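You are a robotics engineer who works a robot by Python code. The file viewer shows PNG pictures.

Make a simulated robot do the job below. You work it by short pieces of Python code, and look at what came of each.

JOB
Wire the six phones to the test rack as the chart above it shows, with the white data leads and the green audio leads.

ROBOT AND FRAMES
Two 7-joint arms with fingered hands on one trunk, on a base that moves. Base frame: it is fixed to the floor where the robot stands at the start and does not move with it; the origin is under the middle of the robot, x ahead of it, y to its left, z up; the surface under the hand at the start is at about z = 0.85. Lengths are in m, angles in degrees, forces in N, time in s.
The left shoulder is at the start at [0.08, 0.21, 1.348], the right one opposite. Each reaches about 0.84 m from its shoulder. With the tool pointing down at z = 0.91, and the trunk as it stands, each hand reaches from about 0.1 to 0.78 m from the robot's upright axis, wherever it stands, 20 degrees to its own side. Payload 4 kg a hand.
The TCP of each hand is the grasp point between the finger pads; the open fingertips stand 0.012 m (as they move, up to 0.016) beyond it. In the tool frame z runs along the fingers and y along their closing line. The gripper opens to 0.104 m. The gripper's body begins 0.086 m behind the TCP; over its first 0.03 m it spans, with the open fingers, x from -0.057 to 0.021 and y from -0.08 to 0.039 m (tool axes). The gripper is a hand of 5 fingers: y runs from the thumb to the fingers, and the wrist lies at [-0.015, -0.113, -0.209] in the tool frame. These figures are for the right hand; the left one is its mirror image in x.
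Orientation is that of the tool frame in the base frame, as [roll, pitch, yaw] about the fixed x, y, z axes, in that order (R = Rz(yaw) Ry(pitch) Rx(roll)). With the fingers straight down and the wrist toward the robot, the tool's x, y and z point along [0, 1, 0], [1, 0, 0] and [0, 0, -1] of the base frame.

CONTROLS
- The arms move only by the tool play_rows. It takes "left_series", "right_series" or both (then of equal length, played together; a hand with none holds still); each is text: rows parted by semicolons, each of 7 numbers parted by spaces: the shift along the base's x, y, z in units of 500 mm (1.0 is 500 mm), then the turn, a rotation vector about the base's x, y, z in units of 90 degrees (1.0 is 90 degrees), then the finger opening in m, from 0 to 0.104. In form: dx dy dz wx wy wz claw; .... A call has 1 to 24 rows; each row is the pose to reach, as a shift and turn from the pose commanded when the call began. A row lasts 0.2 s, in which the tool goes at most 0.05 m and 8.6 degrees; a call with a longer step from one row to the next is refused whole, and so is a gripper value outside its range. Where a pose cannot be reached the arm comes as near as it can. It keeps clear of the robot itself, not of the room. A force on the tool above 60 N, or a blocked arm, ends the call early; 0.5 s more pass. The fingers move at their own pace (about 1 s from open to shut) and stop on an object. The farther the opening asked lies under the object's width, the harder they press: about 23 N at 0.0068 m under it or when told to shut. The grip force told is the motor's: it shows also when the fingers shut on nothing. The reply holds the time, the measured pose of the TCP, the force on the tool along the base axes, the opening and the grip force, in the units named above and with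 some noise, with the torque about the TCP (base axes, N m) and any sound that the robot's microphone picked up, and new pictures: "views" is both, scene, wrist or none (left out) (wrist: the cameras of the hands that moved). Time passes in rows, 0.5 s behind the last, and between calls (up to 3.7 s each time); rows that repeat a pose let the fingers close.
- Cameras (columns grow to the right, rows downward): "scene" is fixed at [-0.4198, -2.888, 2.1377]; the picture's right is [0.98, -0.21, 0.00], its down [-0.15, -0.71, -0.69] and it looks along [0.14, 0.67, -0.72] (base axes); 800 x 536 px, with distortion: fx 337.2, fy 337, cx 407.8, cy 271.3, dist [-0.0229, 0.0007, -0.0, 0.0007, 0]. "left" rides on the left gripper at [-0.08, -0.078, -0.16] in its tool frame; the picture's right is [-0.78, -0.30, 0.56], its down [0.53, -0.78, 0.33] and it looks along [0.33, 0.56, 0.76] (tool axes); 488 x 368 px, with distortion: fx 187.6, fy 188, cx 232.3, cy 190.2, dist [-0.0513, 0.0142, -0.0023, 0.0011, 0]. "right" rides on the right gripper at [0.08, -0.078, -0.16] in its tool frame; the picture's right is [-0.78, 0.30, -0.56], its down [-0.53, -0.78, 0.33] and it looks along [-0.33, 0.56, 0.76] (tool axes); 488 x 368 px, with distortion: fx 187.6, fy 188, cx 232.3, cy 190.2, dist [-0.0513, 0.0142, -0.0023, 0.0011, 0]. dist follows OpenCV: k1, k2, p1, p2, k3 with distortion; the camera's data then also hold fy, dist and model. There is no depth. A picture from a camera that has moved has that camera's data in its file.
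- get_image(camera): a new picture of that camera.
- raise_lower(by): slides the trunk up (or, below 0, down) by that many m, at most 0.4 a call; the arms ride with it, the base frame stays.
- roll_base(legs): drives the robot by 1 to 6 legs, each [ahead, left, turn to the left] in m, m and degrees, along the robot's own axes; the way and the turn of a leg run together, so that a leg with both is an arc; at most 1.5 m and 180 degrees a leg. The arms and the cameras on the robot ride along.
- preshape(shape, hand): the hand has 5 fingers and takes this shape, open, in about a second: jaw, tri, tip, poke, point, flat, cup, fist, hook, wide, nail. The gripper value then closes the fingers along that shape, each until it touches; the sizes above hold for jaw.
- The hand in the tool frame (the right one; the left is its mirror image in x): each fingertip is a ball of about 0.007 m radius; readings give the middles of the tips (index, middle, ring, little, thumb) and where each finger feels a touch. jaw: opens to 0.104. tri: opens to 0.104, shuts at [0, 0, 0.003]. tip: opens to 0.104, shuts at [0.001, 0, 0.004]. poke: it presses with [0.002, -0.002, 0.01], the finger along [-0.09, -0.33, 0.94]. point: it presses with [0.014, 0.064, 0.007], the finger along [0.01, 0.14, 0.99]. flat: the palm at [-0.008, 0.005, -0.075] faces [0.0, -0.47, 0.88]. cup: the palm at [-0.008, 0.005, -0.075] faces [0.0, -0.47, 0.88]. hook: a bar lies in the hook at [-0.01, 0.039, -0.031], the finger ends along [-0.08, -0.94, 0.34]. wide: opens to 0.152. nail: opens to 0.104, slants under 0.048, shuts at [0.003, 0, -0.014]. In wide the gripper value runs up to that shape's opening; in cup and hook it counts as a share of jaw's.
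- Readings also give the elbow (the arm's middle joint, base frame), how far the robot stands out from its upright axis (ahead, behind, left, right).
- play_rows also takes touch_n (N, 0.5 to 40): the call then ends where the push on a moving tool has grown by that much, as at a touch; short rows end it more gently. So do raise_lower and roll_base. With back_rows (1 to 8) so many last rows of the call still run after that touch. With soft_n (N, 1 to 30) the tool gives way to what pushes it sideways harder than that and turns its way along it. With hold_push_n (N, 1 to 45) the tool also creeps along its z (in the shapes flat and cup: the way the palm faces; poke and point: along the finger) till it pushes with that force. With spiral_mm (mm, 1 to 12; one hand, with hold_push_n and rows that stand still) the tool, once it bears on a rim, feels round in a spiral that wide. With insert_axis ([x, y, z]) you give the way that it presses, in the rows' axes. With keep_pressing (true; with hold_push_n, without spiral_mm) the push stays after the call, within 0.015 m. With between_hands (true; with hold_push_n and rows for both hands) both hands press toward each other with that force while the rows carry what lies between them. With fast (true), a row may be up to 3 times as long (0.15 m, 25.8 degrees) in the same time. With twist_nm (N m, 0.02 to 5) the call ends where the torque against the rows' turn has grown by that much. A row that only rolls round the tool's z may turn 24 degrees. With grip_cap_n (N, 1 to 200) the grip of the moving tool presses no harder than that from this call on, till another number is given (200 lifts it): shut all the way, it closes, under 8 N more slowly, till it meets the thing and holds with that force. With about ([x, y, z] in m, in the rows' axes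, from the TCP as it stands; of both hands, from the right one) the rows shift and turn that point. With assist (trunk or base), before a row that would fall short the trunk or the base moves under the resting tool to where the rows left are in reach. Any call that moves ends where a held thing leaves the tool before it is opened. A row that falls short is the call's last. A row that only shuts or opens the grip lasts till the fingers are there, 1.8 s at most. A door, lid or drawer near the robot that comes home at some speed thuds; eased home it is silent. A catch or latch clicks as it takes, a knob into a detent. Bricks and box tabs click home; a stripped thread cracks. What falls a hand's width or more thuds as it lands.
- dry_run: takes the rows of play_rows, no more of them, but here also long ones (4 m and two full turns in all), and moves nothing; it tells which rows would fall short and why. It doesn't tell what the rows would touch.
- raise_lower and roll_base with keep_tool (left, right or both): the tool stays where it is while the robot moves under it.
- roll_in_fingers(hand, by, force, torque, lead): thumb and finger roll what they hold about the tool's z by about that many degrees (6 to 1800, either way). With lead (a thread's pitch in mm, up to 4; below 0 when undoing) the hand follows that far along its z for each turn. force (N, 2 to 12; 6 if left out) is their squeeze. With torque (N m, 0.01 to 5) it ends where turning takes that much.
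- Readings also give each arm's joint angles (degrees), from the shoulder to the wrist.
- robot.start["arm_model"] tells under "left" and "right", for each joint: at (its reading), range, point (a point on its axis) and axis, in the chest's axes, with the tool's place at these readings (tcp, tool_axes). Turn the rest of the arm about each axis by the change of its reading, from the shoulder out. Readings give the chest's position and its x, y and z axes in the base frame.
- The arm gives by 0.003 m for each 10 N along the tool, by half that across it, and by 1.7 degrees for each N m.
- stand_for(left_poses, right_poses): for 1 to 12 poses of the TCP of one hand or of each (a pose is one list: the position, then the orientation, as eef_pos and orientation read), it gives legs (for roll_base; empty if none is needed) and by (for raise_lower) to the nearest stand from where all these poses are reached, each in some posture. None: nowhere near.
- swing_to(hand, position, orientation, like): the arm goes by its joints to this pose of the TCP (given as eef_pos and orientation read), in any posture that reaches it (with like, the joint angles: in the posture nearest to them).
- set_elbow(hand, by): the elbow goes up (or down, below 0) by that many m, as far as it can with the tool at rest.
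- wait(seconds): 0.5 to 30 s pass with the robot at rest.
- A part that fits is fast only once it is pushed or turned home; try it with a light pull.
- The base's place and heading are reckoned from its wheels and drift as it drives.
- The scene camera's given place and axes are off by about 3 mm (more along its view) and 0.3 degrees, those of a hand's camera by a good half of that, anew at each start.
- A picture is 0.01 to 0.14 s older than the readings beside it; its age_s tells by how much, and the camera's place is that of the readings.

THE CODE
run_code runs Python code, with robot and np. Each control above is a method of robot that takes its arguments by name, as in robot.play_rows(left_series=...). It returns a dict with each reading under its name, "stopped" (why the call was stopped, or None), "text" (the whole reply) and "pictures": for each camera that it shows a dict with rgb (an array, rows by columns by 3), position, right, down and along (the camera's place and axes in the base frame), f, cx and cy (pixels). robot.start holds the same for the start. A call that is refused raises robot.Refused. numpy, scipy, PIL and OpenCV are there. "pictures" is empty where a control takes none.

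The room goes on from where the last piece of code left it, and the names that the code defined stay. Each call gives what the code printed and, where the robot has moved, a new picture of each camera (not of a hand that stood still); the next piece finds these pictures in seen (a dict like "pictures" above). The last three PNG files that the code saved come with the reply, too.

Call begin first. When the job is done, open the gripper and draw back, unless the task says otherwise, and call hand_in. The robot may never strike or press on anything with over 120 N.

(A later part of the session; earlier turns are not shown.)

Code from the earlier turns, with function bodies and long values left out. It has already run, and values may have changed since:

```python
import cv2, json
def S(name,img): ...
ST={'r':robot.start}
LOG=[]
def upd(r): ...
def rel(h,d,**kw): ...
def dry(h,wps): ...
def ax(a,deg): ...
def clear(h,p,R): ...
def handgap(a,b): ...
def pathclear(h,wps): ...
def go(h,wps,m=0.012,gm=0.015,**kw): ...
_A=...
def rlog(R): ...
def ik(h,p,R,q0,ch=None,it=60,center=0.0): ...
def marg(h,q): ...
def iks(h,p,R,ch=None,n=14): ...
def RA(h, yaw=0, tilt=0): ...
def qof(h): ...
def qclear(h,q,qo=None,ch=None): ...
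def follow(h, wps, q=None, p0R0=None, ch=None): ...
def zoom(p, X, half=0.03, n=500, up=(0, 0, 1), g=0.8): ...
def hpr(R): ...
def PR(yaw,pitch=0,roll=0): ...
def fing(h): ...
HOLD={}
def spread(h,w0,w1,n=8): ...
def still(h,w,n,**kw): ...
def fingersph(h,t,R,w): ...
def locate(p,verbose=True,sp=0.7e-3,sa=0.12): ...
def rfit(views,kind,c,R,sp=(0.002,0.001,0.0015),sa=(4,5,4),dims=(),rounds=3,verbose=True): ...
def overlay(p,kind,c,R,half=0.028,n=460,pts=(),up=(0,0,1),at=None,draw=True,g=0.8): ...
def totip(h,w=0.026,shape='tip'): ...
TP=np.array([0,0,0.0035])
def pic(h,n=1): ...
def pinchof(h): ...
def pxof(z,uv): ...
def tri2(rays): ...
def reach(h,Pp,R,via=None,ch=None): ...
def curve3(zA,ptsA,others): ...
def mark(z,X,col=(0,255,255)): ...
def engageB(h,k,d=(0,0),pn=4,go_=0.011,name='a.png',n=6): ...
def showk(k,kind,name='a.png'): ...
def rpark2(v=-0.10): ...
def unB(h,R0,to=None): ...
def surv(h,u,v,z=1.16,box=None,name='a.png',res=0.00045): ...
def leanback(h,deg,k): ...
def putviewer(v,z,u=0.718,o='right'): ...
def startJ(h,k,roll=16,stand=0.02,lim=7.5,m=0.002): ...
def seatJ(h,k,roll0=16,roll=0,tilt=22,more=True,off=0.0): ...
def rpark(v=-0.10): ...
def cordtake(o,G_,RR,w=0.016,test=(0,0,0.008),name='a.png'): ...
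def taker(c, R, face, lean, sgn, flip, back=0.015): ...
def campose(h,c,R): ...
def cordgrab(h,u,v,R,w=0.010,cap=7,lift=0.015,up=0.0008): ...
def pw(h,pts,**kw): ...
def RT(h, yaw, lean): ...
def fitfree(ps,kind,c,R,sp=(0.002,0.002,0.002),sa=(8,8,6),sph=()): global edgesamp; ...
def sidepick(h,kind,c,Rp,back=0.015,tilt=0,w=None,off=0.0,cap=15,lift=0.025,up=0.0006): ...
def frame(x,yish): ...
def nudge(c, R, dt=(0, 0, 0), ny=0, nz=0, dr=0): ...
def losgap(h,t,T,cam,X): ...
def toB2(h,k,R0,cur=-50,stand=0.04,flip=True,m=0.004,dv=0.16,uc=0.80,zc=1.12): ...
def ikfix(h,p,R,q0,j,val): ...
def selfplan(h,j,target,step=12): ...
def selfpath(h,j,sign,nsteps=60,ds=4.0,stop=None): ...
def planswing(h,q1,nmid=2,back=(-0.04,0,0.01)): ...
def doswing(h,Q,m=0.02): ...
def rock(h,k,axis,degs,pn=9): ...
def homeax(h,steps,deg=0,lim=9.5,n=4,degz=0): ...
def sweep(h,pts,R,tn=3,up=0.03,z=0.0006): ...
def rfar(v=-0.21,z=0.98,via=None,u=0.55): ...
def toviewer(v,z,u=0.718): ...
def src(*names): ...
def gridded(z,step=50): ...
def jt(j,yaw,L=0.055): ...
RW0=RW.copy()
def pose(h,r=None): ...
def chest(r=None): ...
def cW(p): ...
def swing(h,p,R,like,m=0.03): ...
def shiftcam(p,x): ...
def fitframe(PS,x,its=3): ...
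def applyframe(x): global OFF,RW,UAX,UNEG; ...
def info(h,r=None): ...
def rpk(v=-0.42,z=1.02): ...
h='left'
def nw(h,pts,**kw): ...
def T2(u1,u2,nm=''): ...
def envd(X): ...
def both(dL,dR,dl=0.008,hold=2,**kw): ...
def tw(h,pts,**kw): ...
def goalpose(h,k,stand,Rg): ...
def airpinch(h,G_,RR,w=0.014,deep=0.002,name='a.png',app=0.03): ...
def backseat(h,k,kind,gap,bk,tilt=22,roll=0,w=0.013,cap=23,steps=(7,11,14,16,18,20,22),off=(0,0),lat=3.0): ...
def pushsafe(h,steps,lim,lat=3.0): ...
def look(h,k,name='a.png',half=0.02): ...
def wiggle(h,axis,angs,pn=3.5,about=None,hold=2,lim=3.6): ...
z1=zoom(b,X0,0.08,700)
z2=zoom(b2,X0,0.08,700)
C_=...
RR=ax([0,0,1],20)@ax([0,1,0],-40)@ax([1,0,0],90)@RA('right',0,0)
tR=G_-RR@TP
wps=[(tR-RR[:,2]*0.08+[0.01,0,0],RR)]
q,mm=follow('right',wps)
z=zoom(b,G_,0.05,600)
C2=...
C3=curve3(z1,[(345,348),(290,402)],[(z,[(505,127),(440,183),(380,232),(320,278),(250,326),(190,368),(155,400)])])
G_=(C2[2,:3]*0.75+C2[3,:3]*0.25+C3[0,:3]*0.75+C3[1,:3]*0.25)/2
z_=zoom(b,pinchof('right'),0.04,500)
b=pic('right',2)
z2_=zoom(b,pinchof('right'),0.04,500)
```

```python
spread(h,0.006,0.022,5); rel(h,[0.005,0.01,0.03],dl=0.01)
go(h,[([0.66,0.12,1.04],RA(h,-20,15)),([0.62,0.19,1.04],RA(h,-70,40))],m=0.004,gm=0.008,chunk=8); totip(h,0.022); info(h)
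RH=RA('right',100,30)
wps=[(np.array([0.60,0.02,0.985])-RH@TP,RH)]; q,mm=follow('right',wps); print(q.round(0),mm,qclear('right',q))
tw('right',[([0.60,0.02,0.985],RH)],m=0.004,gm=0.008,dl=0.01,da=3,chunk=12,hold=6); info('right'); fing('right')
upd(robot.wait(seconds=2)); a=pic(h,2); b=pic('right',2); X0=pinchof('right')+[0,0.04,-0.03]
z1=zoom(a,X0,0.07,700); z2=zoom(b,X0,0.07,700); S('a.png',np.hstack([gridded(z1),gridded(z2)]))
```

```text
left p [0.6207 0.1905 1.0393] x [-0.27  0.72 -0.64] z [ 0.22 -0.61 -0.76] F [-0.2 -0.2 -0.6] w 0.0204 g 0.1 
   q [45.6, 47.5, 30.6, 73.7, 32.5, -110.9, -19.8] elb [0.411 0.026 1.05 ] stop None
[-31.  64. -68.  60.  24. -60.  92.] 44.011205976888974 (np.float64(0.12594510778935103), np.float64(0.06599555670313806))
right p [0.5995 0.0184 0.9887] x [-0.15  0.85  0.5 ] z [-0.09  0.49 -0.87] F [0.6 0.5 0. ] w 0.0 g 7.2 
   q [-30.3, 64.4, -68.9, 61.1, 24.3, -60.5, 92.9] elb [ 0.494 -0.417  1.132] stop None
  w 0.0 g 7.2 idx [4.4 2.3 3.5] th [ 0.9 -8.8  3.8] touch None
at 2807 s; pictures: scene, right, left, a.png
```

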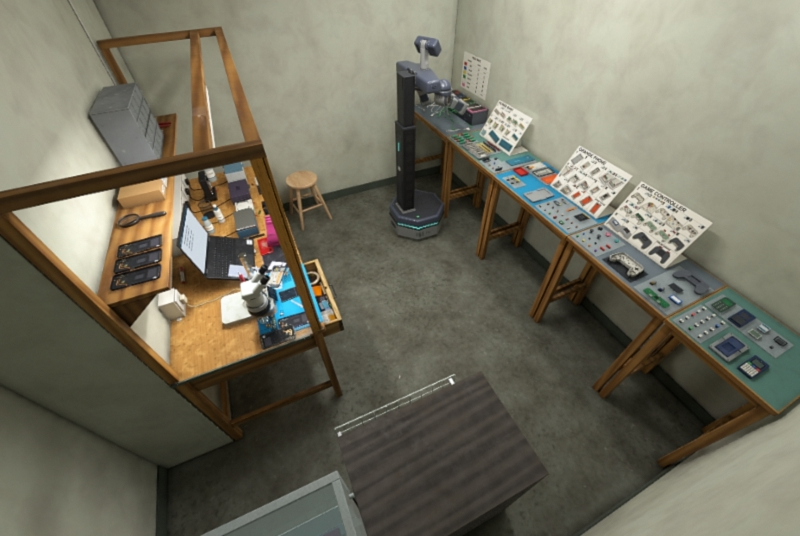

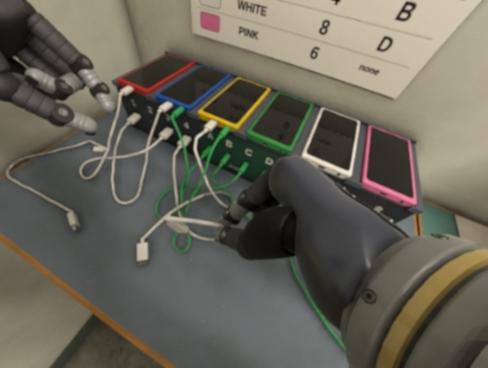

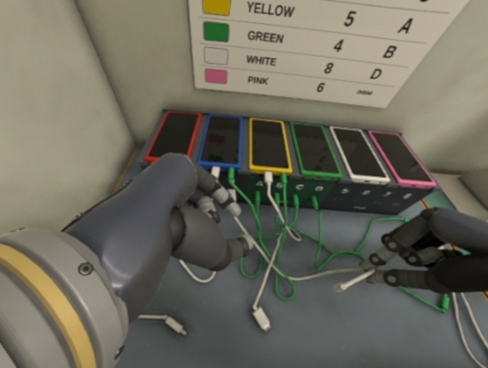

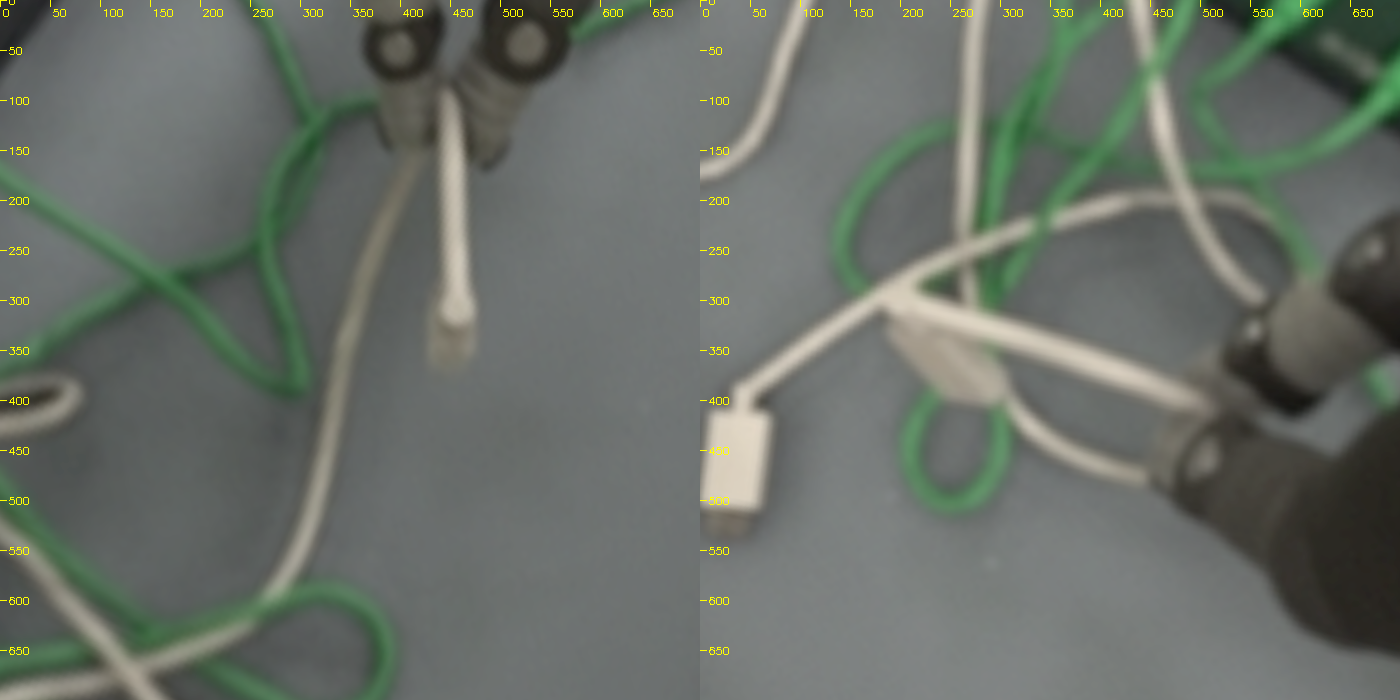

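```python
J0=T2((456,310),(190,295),'joint'); b_top=b; a_top=a
tw(h,[([0.60,0.16,1.0],RA(h,-95,75))],m=0.004,gm=0.008,chunk=8,hold=3); info(h)
a=pic(h,3); print(a['position'])
Xf=J0-[0,0,0.029]
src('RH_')
S('a.png',np.hstack([zoom(p_,J0-[0,0,0.016],0.025,500,g=0.9)['rgb'] for p_ in (a,a_top,b_top)]))
```

```text
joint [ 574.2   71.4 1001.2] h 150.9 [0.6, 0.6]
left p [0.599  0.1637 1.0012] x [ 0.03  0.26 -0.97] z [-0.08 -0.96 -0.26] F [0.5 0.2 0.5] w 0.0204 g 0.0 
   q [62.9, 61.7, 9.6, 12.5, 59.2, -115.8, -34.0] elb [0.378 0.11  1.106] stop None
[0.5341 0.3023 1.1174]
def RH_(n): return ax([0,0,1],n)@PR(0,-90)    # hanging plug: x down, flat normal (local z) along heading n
at 2809 s; pictures: scene, left, a.png
```

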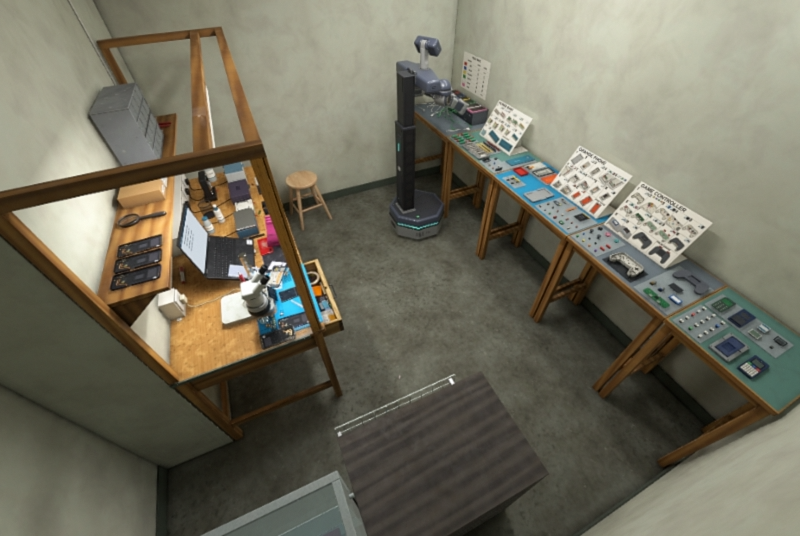

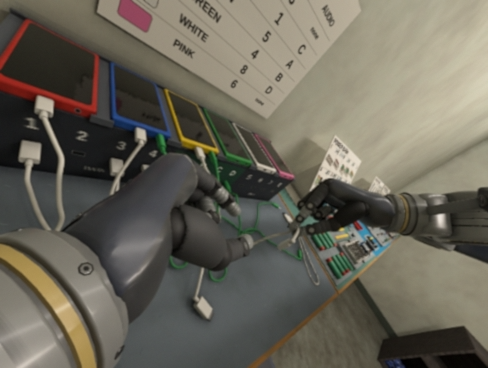

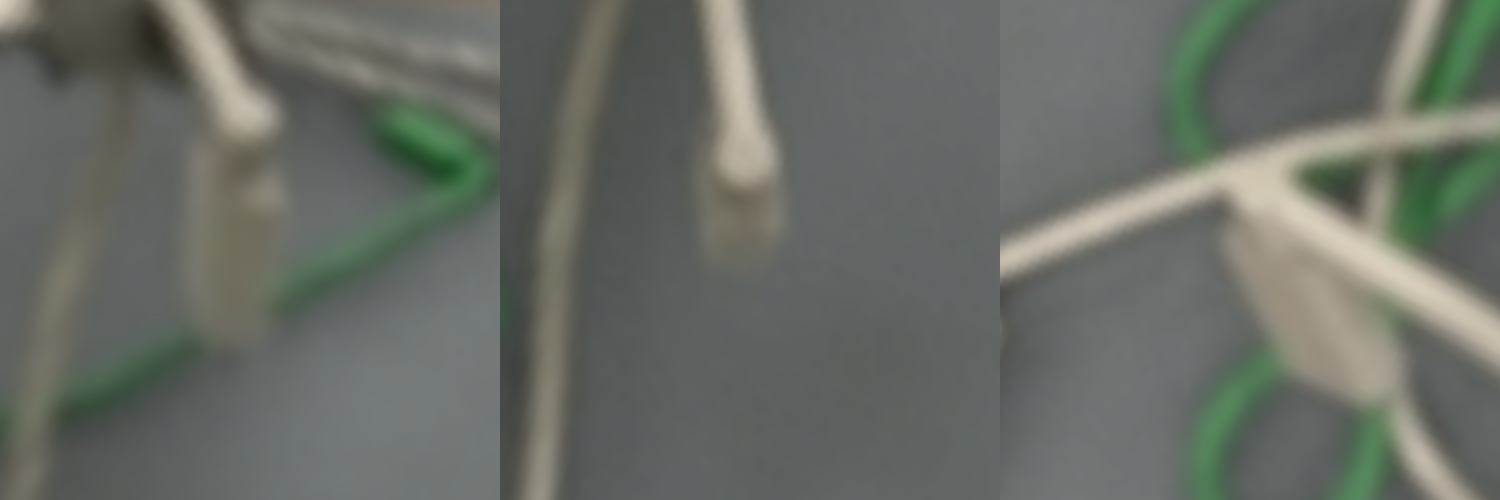

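```python
za,zb=zoom(a,J0-[0,0,0.016],0.025,500),zoom(b_top,J0-[0,0,0.016],0.025,500)
Xf,e=tri2([pxof(za,(228,335)),pxof(zb,(358,378))]); print(Xf,e,np.linalg.norm(Xf-J0))
xd=(Xf-J0)/np.linalg.norm(Xf-J0); n0=np.array([np.cos(np.radians(25)),np.sin(np.radians(25)),0])
Rp=frame(xd,np.cross(n0,xd)); c=J0+xd*0.029
VV=[a,a_top,b_top]
c,Rp=rfit([(p_,None,None,[]) for p_ in VV],'C',c,Rp,sp=(0.0015,0.0015,0.0015),sa=(15,5,5))
print(c,Rp.round(2))
S('a.png',np.hstack([overlay(p_,'C',c,Rp,0.025,500,g=0.9,at=c-Rp[:,0]*0.012) for p_ in VV]))
```

```text
[0.5795 0.0597 0.9681] [1.0, 1.0] 0.0355570018404158
C tip [579.9  58.1 968. ] hpr [-68.4 -65.1 -85.2] sd [0.44 0.37 0.23 1.97 0.81 1.11] noise [3.9, 3.0, 9.9] {}
[0.5789 0.0605 0.9737] [[ 0.16 -0.26  0.95]
 [-0.39  0.87  0.3 ]
 [-0.91 -0.42  0.04]]
at 2809 s; pictures: a.png
```

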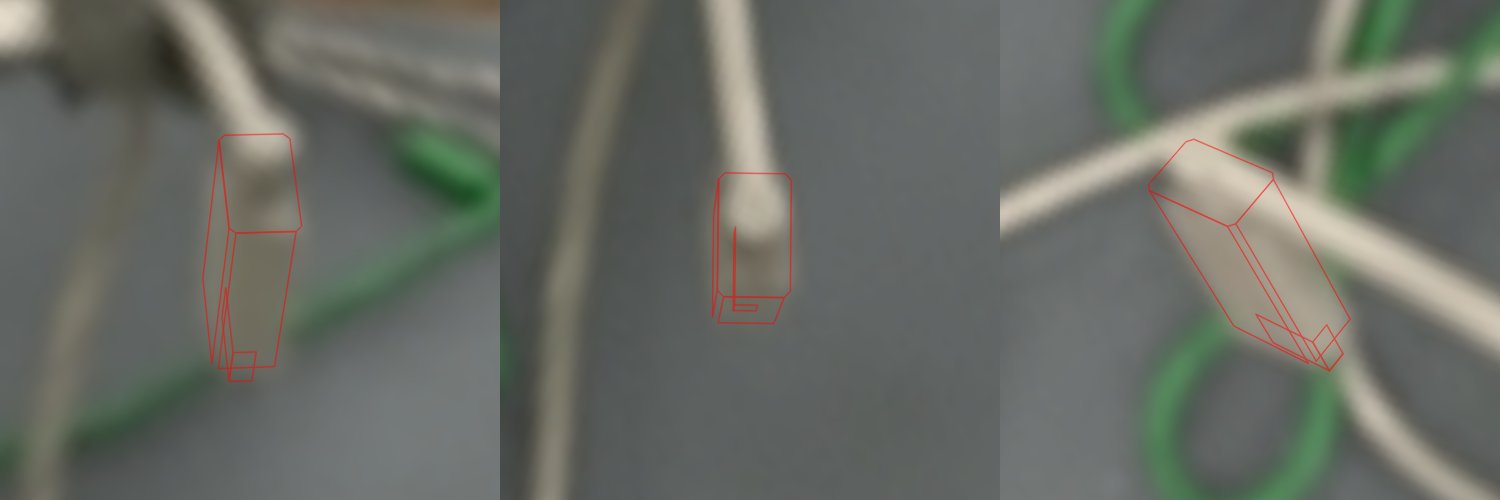

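```python
def searchtake(c,Rp,yaws,poss,leans=(47,),back=0.0145):
    tR,TR=pose('right'); Pr=tR+TR@TP; out=[]
    for dy in yaws:
      for pos in poss:
        Rz=ax([0,0,1],dy); c2=np.array(pos)+Rz@(c-Pr); R2=Rz@Rp; TR2=Rz@TR; tR2=np.array(pos)-TR2@TP
        qr,e,_=ik('right',tR2,TR2,qof('right'),center=0.2)
        if e>1e-3: continue
        for lean in leans:
          for sg in (1,-1):
            t,T=taker(c2,R2,'flat',lean,sg,True,back=back); g=handgap((t,T),(tR2,TR2))
            if g<0.008: continue
            for q0 in (np.array([-10,20,30,100,-30,-80,30.]),qof('left')):
                q,e,pts=ik('left',t,T,q0,center=0.2)
                if e<1e-3: out.append((min(marg('left',q),marg('right',qr)),dy,pos,lean,sg,g,np.round(qclear('left',q,qr),3),q.round(0))); break
    return sorted(out,key=lambda x:-x[0])
for x in searchtake(c,Rp,(0,15,30,45),[(0.62,0.0,0.98),(0.66,0.0,0.98),(0.66,-0.03,0.98),(0.62,-0.03,0.97)])[:14]: print(x)
```

```text
(np.float64(36.853247776781885), 30, (0.62, 0.0, 0.98), 47, -1, np.float64(0.032), array([0.1  , 0.032]), array([  3., -19.,  49., 110.,  79., -56.,   5.]))
(np.float64(36.58173195767271), 30, (0.66, 0.0, 0.98), 47, -1, np.float64(0.032), array([0.1  , 0.032]), array([  1., -11.,  48., 107.,  71., -55.,   9.]))
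(np.float64(36.21082744625156), 30, (0.66, -0.03, 0.98), 47, -1, np.float64(0.032), array([0.1  , 0.032]), array([ -4., -18.,  44., 111.,  71., -46.,  13.]))
(np.float64(35.02001020416738), 15, (0.66, -0.03, 0.98), 47, -1, np.float64(0.032), array([0.1  , 0.032]), array([  8.,   4.,  50.,  99.,  68., -80.,  -1.]))
(np.float64(34.58879109946723), 30, (0.62, -0.03, 0.97), 47, -1, np.float64(0.032), array([0.09 , 0.032]), array([ -1., -27.,  42., 112.,  82., -43.,   5.]))
(np.float64(34.535083547817294), 15, (0.62, -0.03, 0.97), 47, -1, np.float64(0.032), array([0.09 , 0.032]), array([  6.,  -3.,  54., 101.,  75., -80.,  -3.]))
(np.float64(28.582867939334832), 15, (0.66, 0.0, 0.98), 47, -1, np.float64(0.032), array([0.1  , 0.032]), array([ 18.,  10.,  47.,  94.,  65., -86.,  -3.]))
(np.float64(28.047022959631974), 45, (0.66, -0.03, 0.98), 47, -1, np.float64(0.032), array([0.1  , 0.032]), array([ -9., -31.,  28., 119.,  26., -18.,  63.]))
(np.float64(25.818983605359655), 45, (0.62, 0.0, 0.98), 47, -1, np.float64(0.032), array([0.1  , 0.032]), array([-11., -40.,  36., 120.,  55., -14.,  41.]))
(np.float64(24.568840047495243), 15, (0.62, 0.0, 0.98), 47, -1, np.float64(0.032), array([0.1  , 0.032]), array([ 18.,   6.,  51.,  97.,  69., -90.,  -4.]))
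(np.float64(24.509400711988967), 45, (0.62, -0.03, 0.97), 47, -1, np.float64(0.032), array([0.09 , 0.032]), array([ -9., -41.,  27., 120.,  33.,  -9.,  59.]))
(np.float64(18.20058559306085), 0, (0.66, -0.03, 0.98), 47, -1, np.float64(0.032), array([0.098, 0.032]), array([ 31.,  18.,  31.,  83.,  65., -97.,  -8.]))
(np.float64(16.4601597736643), 0, (0.66, 0.0, 0.98), 47, -1, np.float64(0.032), array([0.098, 0.032]), array([ 39.,  22.,  25.,  78.,  65., -99., -10.]))
(np.float64(15.912400263164098), 45, (0.66, 0.0, 0.98), 47, -1, np.float64(0.032), array([0.1  , 0.032]), array([-11., -29.,  37., 116.,  43., -21.,  47.]))
at 2809 s; pictures: none, as the robot has not moved
```

```python
tR,TR=pose('right'); Pr=tR+TR@TP; Rz=ax([0,0,1],22); pos=np.array([0.64,-0.01,0.98])
c2=pos+Rz@(c-Pr); R2=Rz@Rp
tw('right',[(pos,Rz@TR)],m=0.004,gm=0.008,dl=0.008,da=2.5,hold=3); fing('right')
t,T=taker(c2,R2,'flat',47,-1,True,back=0.0145); hd=T[:,2]*[1,1,0]; hd/=np.linalg.norm(hd); print(T.round(2))
go(h,[(t-hd*0.075+[0,0,0.015],T)],m=0.004,gm=0.008,chunk=6,hold=3,w=0.02); info(h); print(qclear(h,qof(h)))
upd(robot.wait(seconds=1.5)); a1=pic(h,3)
go(h,[(t-hd*0.04,T)],m=0.004,gm=0.008,chunk=6,hold=3); a2=pic(h,3); b=pic('right',3)
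VV=[a1,a2,b]; sph=[fingersph(h,*p_['tcp'],0) for p_ in (a1,a2)]+[[]]
c3,R3=rfit([(p_,None,None,s_) for p_,s_ in zip(VV,sph)],'C',c2,R2,sp=(0.003,0.003,0.003),sa=(10,6,6)); print((c3-c2)*1000)
S('a.png',np.hstack([overlay(p_,'C',c3,R3,0.025,500,g=0.9,at=c3-R3[:,0]*0.012) for p_ in VV]))
```

```text
w 0.0 g 6.8 idx [4.4 2.3 3.5] th [ 2.4 -7.7  3.7] touch None
[[-0.21  0.77  0.6 ]
 [ 0.31  0.63 -0.71]
 [-0.93  0.04 -0.38]]
left p [0.5511 0.0836 0.9988] x [-0.22  0.31 -0.92] z [ 0.6  -0.71 -0.38] F [ 0.   0.  -0.1] w 0.0193 g 0.0 
   q [79.0, 4.4, -4.1, 100.5, 73.3, -89.8, -0.1] elb [ 0.257 -0.112  0.967] stop None
(np.float64(0.11743826469811637), np.float64(0.10929493353688657))
C tip [607.9  14.9 961. ] hpr [-54.4 -65.4 -93.8] sd [0.35 0.23 0.14 1.56 0.58 0.96] noise [6.0, 6.9, 11.6] {}
[ 0.4152 -2.7451 -1.1332]
at 2819 s; pictures: scene, right, left, a.png
```

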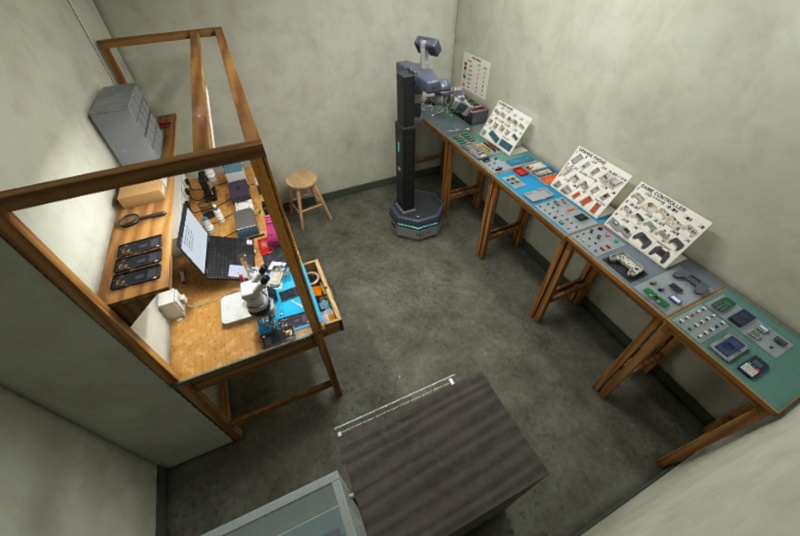

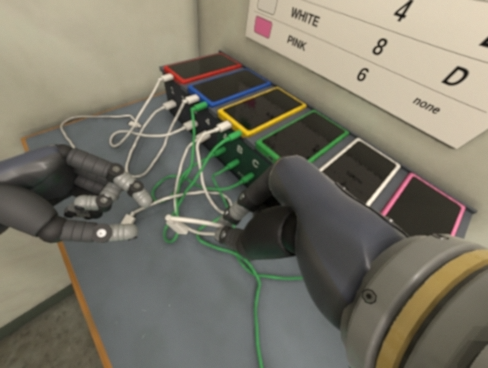

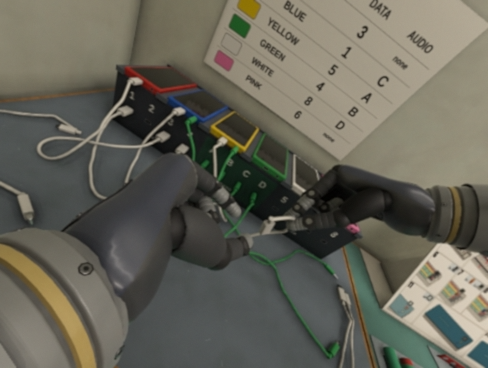

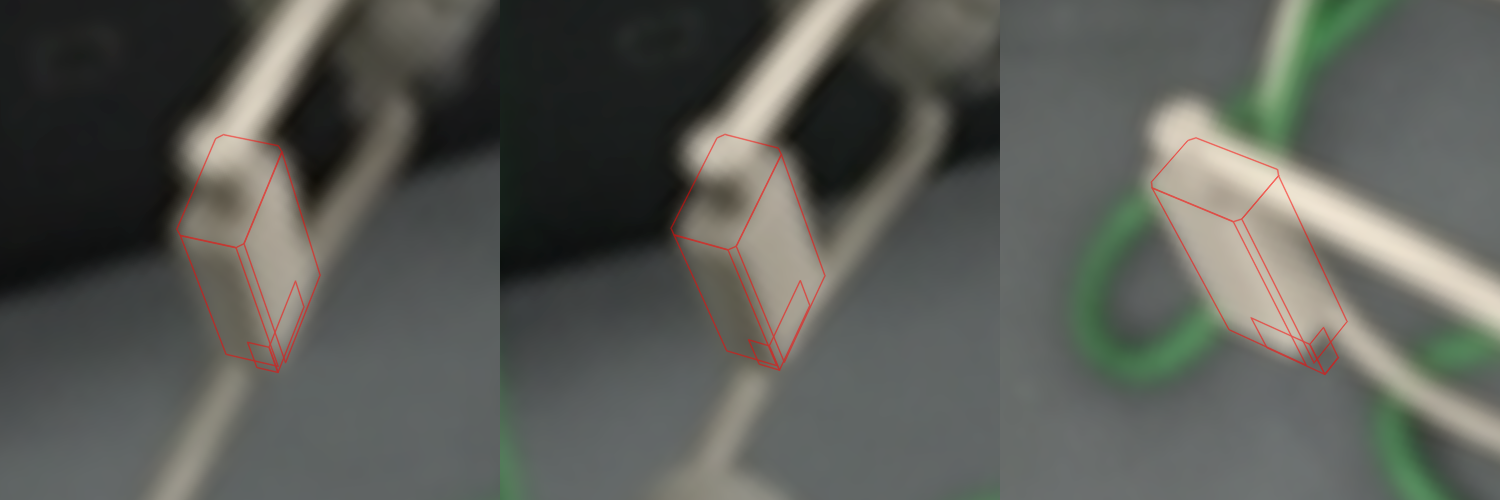

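```python
t,T=taker(c3,R3,'flat',47,-1,True,back=0.0145); hd=T[:,2]*[1,1,0]; hd/=np.linalg.norm(hd)
go(h,[(t-hd*0.02,T),(t,T)],m=0.004,gm=0.004,dl=0.005,hold=3); print('err',((pose(h)[0]-t)*1000).round(1)); fing(h)
a=pic(h,3); b=pic('right',3); Pg=c3-R3[:,0]*0.0145
f=np.array(ST['r'][h+'_fingertips']); t1,T1=pose(h); mid=t1+T1@((f[0]+f[4])/2); print('mid of tips in plug axes',(R3.T@(mid-c3)*1000).round(1))
S('a.png',np.hstack([overlay(p_,'C',c3,R3,0.025,600,g=0.9,at=Pg,pts=[t1+T1@f[0],t1+T1@f[4]]) for p_ in (a,b)]))
```

```text
err [-0.2 -0.4  0. ]
  w 0.0193 g 0.1 idx [-0.3 16.8  3.5] th [ -0.5 -18.    2.9] touch None
mid of tips in plug axes [-14.9  -0.3  -1.1]
at 2821 s; pictures: scene, left, a.png
```

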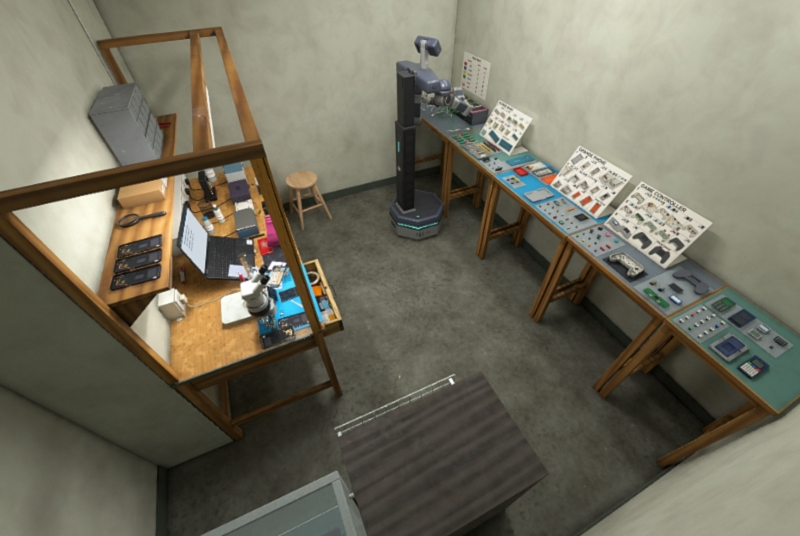

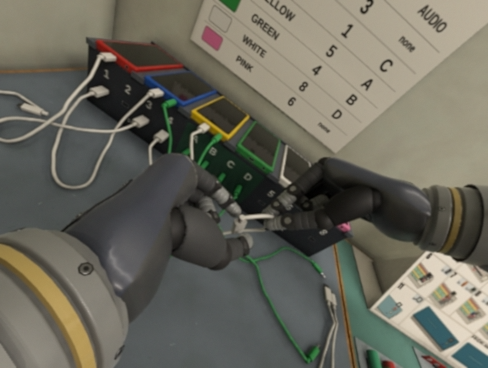

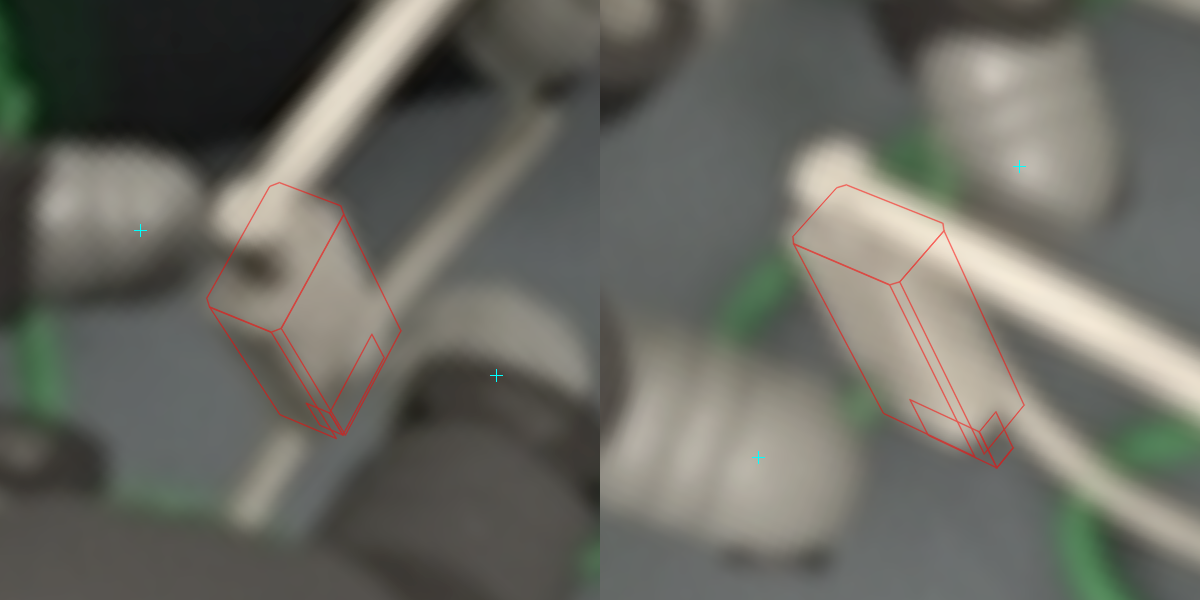

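```python
still(h,0.0,3,grip_cap_n=4); fing(h); still(h,0.0,2,grip_cap_n=9); still(h,0.0,2,grip_cap_n=15); fing(h)
t1,T1=pose(h); Rh=R3 if R3[:,2]@T1[:,1]>0 else R3@ax([1,0,0],180)
HOLD[h]=('C',T1.T@(c3-t1),T1.T@Rh); print(HOLD[h][2].round(2))
spread('right',0.002,0.016,4); tR,TR=pose('right'); rel('right',-TR[:,2]*0.035,dl=0.008); fing(h)
a=pic(h,3); b=pic('right',3); t1,T1=pose(h)
S('a.png',np.hstack([overlay(p_,'C',t1+T1@HOLD[h][1],T1@HOLD[h][2],0.025,600,g=0.9,at=pinchof(h)) for p_ in (a,b)]))
```

```text
w 0.0001 g 4.4 idx [-0.7  7.6  5.1] th [ -0.5 -10.    3.2] touch [[-0.0008, 0.0033, 0.0031], None, None, None, [0.0002, -0.0034, 0.0046]]
  w 0.0001 g 15.8 idx [-1.3  5.9  3.8] th [ 0.  -8.5  2.6] touch [[-0.0008, 0.003, 0.0044], None, None, None, [-0.0012, -0.0035, 0.0019]]
[[ 0.68  0.73  0.  ]
 [-0.   -0.    1.  ]
 [ 0.73 -0.68 -0.  ]]
  w 0.0001 g 15.0 idx [-2.7  6.4  3.2] th [ 0.  -8.5  2.6] touch [[-0.0007, 0.0028, 0.0047], None, None, None, [0.0, -0.0037, 0.0028]]
at 2827 s; pictures: scene, right, left, a.png
```

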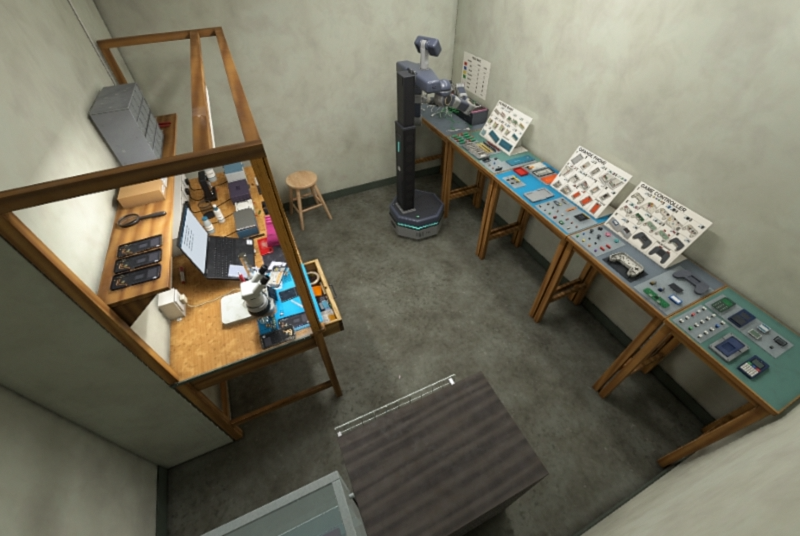

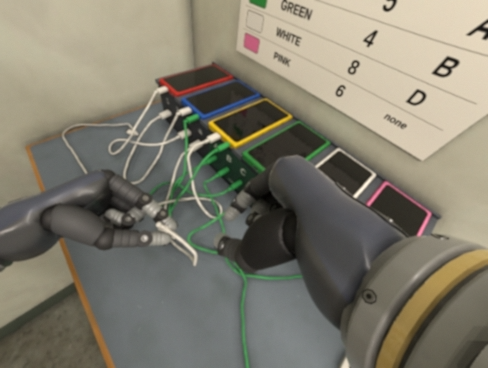

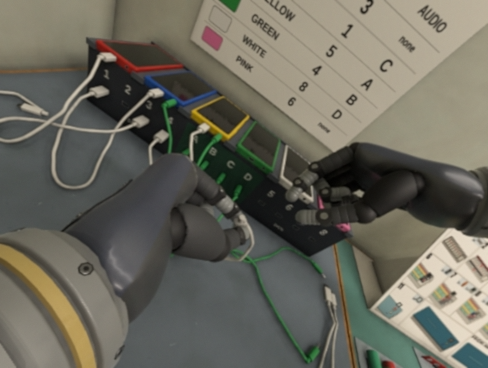

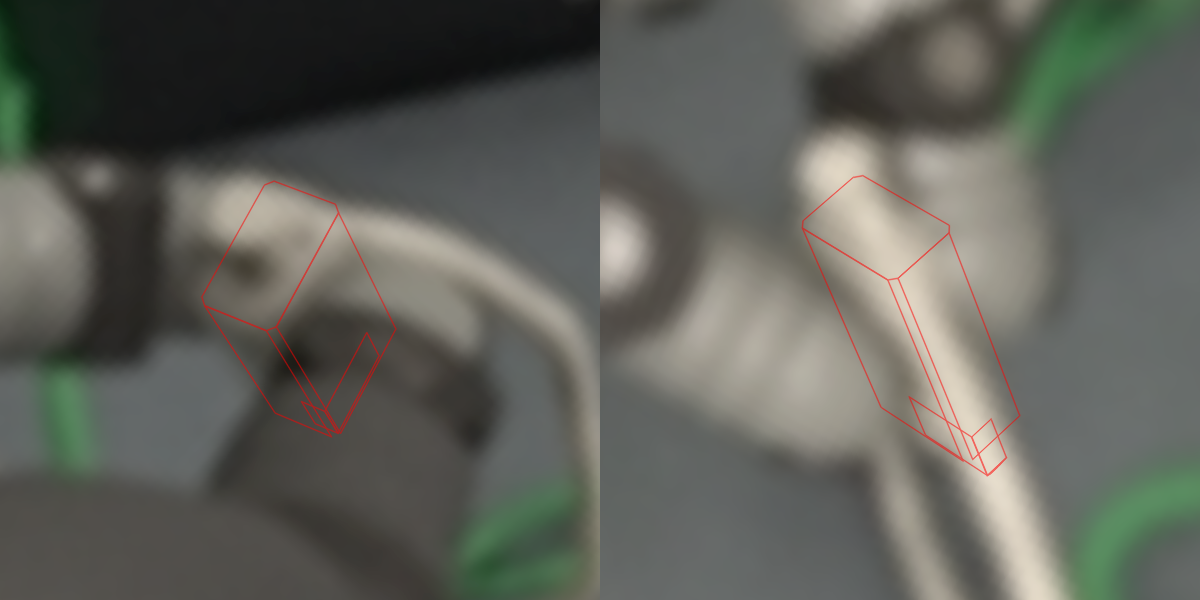

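```python
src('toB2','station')
for i,x in enumerate(LOG):
    if 'snap' in str(x.get('heard','')): print(i,round(x['clock']),(RW0.T@np.array(x['left_eef_pos'])).round(3),x['left_joint angles'],x['right_joint angles'],x.get('left_mean force'))
print(_A['left'][3])
k='Dgreen'; gp=goalpose(h,k,0.01,PR(0.1)); print(gp[1].round(2))
for s_ in iks(h,*gp): print(round(s_[0]),s_[1].round(0),s_[2].round(3))
R0=RA(h,180,-47); print('R0')
for s_ in iks(h,np.array([0.68,0.02,0.98])-R0@TP,R0): print(round(s_[0]),s_[1].round(0),s_[2].round(3))
```

```text
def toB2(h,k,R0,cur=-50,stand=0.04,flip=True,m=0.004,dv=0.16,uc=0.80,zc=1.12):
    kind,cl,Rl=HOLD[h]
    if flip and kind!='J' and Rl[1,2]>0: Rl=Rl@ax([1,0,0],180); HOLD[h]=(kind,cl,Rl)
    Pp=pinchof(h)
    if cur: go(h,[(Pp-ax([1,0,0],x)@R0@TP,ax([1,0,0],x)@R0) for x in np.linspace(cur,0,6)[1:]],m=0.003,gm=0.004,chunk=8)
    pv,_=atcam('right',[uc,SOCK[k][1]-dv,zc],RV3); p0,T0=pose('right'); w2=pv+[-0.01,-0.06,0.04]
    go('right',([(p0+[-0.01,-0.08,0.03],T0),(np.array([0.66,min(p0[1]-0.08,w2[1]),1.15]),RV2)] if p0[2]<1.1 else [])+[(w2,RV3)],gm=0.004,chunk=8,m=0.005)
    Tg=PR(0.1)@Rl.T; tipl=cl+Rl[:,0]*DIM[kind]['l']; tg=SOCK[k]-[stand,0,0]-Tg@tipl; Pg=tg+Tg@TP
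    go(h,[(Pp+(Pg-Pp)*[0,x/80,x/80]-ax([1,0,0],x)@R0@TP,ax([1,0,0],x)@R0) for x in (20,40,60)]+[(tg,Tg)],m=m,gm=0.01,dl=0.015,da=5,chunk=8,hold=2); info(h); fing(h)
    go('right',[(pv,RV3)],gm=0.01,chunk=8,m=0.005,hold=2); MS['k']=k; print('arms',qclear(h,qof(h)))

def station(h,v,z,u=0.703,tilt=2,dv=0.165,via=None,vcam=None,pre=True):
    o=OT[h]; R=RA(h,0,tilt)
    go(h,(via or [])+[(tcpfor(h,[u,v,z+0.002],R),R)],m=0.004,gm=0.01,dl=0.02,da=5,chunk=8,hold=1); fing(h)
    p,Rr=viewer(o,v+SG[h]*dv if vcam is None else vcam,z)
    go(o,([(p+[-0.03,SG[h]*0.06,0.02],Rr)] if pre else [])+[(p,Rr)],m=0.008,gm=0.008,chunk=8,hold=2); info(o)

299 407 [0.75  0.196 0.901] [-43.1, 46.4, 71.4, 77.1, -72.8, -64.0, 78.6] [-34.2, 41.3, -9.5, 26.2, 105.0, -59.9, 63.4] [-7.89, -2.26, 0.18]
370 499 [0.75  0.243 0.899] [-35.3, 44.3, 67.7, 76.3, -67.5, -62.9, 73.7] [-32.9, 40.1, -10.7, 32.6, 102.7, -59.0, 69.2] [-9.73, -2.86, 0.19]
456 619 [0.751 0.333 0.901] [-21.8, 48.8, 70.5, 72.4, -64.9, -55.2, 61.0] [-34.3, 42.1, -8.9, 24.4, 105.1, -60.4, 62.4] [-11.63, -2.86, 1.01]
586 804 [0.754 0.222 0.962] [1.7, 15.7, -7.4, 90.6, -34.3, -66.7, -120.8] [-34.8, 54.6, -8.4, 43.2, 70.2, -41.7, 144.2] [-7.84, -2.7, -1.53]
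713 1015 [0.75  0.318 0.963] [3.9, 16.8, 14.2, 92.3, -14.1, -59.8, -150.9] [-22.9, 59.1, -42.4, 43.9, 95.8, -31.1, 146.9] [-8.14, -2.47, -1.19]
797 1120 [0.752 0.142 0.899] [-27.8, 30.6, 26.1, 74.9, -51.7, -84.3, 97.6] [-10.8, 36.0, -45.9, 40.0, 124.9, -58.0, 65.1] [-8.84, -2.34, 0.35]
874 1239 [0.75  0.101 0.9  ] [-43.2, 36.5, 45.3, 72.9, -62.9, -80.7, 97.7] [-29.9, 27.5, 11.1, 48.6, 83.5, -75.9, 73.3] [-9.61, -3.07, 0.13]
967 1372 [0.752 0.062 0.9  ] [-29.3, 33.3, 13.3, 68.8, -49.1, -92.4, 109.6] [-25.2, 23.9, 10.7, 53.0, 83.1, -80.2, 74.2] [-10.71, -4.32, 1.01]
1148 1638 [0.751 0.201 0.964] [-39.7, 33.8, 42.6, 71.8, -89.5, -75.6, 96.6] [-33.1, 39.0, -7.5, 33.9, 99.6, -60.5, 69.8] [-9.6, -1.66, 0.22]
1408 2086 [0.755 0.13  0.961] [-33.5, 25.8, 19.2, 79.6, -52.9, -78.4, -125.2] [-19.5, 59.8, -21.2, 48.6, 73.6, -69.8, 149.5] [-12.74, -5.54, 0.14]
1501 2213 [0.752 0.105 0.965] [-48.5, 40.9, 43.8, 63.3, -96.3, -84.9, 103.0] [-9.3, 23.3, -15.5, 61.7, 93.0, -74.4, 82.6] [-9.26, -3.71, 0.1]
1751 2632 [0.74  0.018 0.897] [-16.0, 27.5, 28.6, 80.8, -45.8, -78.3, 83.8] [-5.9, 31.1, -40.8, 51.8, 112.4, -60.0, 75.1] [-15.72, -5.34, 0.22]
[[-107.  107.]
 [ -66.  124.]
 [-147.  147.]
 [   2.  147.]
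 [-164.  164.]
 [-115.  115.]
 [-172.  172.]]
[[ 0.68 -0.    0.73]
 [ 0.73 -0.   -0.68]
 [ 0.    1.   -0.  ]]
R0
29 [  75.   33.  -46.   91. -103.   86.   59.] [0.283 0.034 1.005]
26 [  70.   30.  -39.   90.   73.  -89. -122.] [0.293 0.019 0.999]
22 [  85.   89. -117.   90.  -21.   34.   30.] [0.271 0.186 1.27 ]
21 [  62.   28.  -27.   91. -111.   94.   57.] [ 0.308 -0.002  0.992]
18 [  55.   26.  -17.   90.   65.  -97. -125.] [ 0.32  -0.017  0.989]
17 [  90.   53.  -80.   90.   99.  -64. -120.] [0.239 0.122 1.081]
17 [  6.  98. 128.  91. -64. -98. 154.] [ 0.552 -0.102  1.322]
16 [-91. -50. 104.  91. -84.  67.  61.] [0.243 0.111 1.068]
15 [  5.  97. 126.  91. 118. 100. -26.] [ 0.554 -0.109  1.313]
at 2827 s; pictures: none, as the robot has not moved
```

```python
info('left'); info('right'); print(pinchof('left'), HOLD['left'][1], HOLD['left'][2].round(2))
rpk(); still('right',0.0,4)
R0=RA(h,180,-47); Pm=np.array([0.68,0.02,0.98]); t0,T0=pose(h)
print(np.degrees(np.linalg.norm(rlog(R0@T0.T))), np.degrees(rlog(R0@T0.T)).round(0), hpr(R0@HOLD[h][2]))
print(dry(h,[(Pm-R0@TP,R0)])); print(pathclear(h,[(Pm-R0@TP,R0)])); print(reach(h,Pm,R0))
```

```text
left p [0.6006 0.0241 0.9813] x [-0.26  0.28 -0.92] z [ 0.57 -0.73 -0.38] F [0.6 0.2 0.4] w 0.0001 g 15.0 
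   q [70.9, -2.2, -10.3, 104.3, 67.3, -77.7, 4.6] elb [ 0.242 -0.143  0.967] stop None
right p [ 0.6511 -0.026   1.0128] x [-0.46  0.73  0.5 ] z [-0.26  0.43 -0.87] F [-0.7  0.1  0.2] w 0.0161 g 0.0 
   q [-17.9, 67.4, -65.9, 57.6, 55.4, -50.2, 47.5] elb [ 0.523 -0.472  1.147] stop None
[0.6027 0.0215 0.98  ] [0.0099 0.0004 0.014 ] [[ 0.68  0.73  0.  ]
 [-0.   -0.    1.  ]
 [ 0.73 -0.68 -0.  ]]
right p [ 0.549  -0.4221  1.02  ] x [-0.15  0.8   0.58] z [-0.1   0.57 -0.82] F [-0.9 -0.5  0.3] w 0.0161 g 0.1 
   q [84.6, 43.0, -94.7, 128.3, 57.8, -65.8, 37.8] elb [ 0.251 -0.744  1.048] stop None
154.11468775544276 [120. -58. -78.] [ 0.1  0.  89.8]
every row is in reach
left fingertips at the last pose, as now bent (base frame): [[0.661, 0.156, 0.977], [0.622, 0.156, 1.027], [0.628, 0.16, 1.044], [0.632, 0.162, 1.056], [0.659, 0.171, 0.979]]
((np.float64(0.078), np.int64(0), 'rack'), np.float64(0.392))
(array([  63.,   28.,  -28.,   90.,   69.,  -94., -123.]), 21, 21, array([ 0.307, -0.001,  0.993]))
at 2833 s; pictures: scene, right
```

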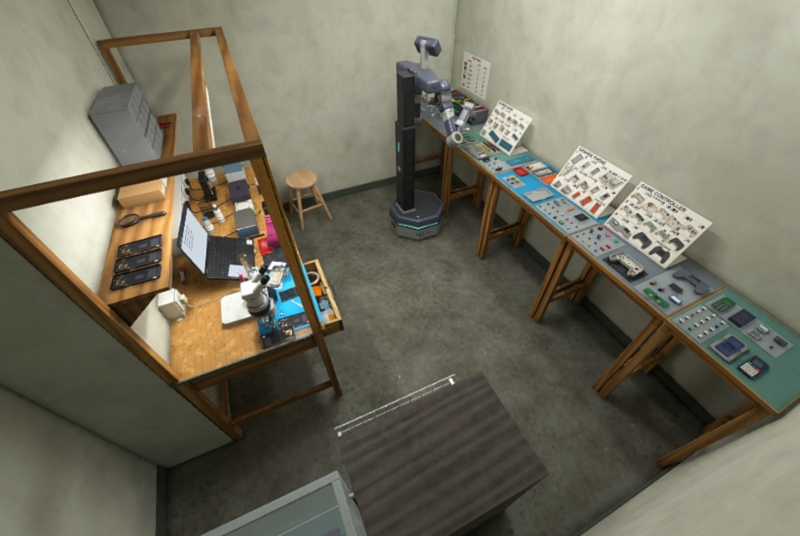

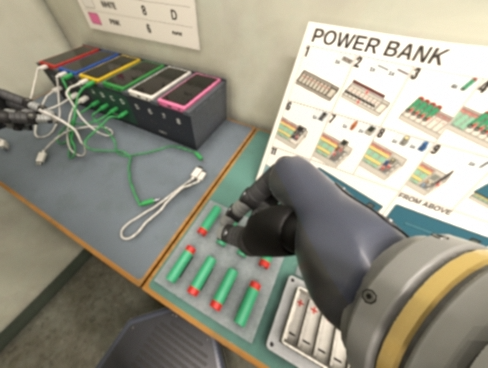

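```python
P0=pinchof(h); t0,T0=pose(h); rv=rlog(R0@T0.T)
pts=[(P0+(np.array([0.66,0.02,0.98])-P0)*s,cv2.Rodrigues(rv*s)[0]@T0) for s in np.linspace(0,1,7)[1:]]
for p_,R_ in pts: print(hpr(R_@HOLD[h][2]),R_[:,2].round(2),clear(h,p_-R_@TP,R_))
tw(h,pts[:3],dl=0.015,da=6,chunk=8); info(h); fing(h)
tw(h,pts[3:],dl=0.015,da=6,chunk=8,hold=1); info(h); fing(h)
```

```text
[-12.9 -68.8 -35.3] [ 0.49 -0.68 -0.54] (np.float64(0.116), np.int64(1), 'table')
[ 14.7 -58.    9.7] [ 0.45 -0.58 -0.68] (np.float64(0.112), np.int64(1), 'table')
[ 21.  -42.4  34.6] [ 0.46 -0.42 -0.78] (np.float64(0.111), np.int64(1), 'table')
[ 18.6 -26.3  53.2] [ 0.52 -0.25 -0.82] (np.float64(0.109), np.int64(0), 'rack')
[ 11.3 -11.7  70.9] [ 0.62 -0.1  -0.78] (np.float64(0.104), np.int64(0), 'rack')
[ 0.1  0.  89.8] [ 0.73  0.   -0.68] (np.float64(0.098), np.int64(0), 'rack')
left p [0.6301 0.0248 0.9811] x [ 0.52  0.84 -0.15] z [ 0.46 -0.42 -0.78] F [-0.3 -0.1 -0.6] w 0.0001 g 15.6 
   q [68.5, 16.1, -17.2, 90.7, 78.9, -88.7, -64.1] elb [ 0.276 -0.051  0.973] stop None
  w 0.0001 g 15.6 idx [-2.7  6.4  3.2] th [ 0.  -8.5  2.6] touch [[-0.0009, 0.0025, 0.0039], None, None, None, [0.0001, -0.0039, 0.0027]]
left p [0.6577 0.0193 0.9826] x [0.69 0.   0.73] z [ 0.73 -0.   -0.69] F [ 0.1  0.8 -0.2] w 0.0001 g 14.9 
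   q [64.6, 25.0, -26.2, 94.2, 68.5, -97.0, -123.4] elb [ 0.295 -0.014  0.988] stop None
  w 0.0001 g 14.9 idx [-2.7  6.4  3.2] th [ 0.  -8.5  2.6] touch [[-0.0011, 0.0029, 0.004], None, None, None, [0.0003, -0.0043, 0.0027]]
at 2843 s; pictures: scene, left
```

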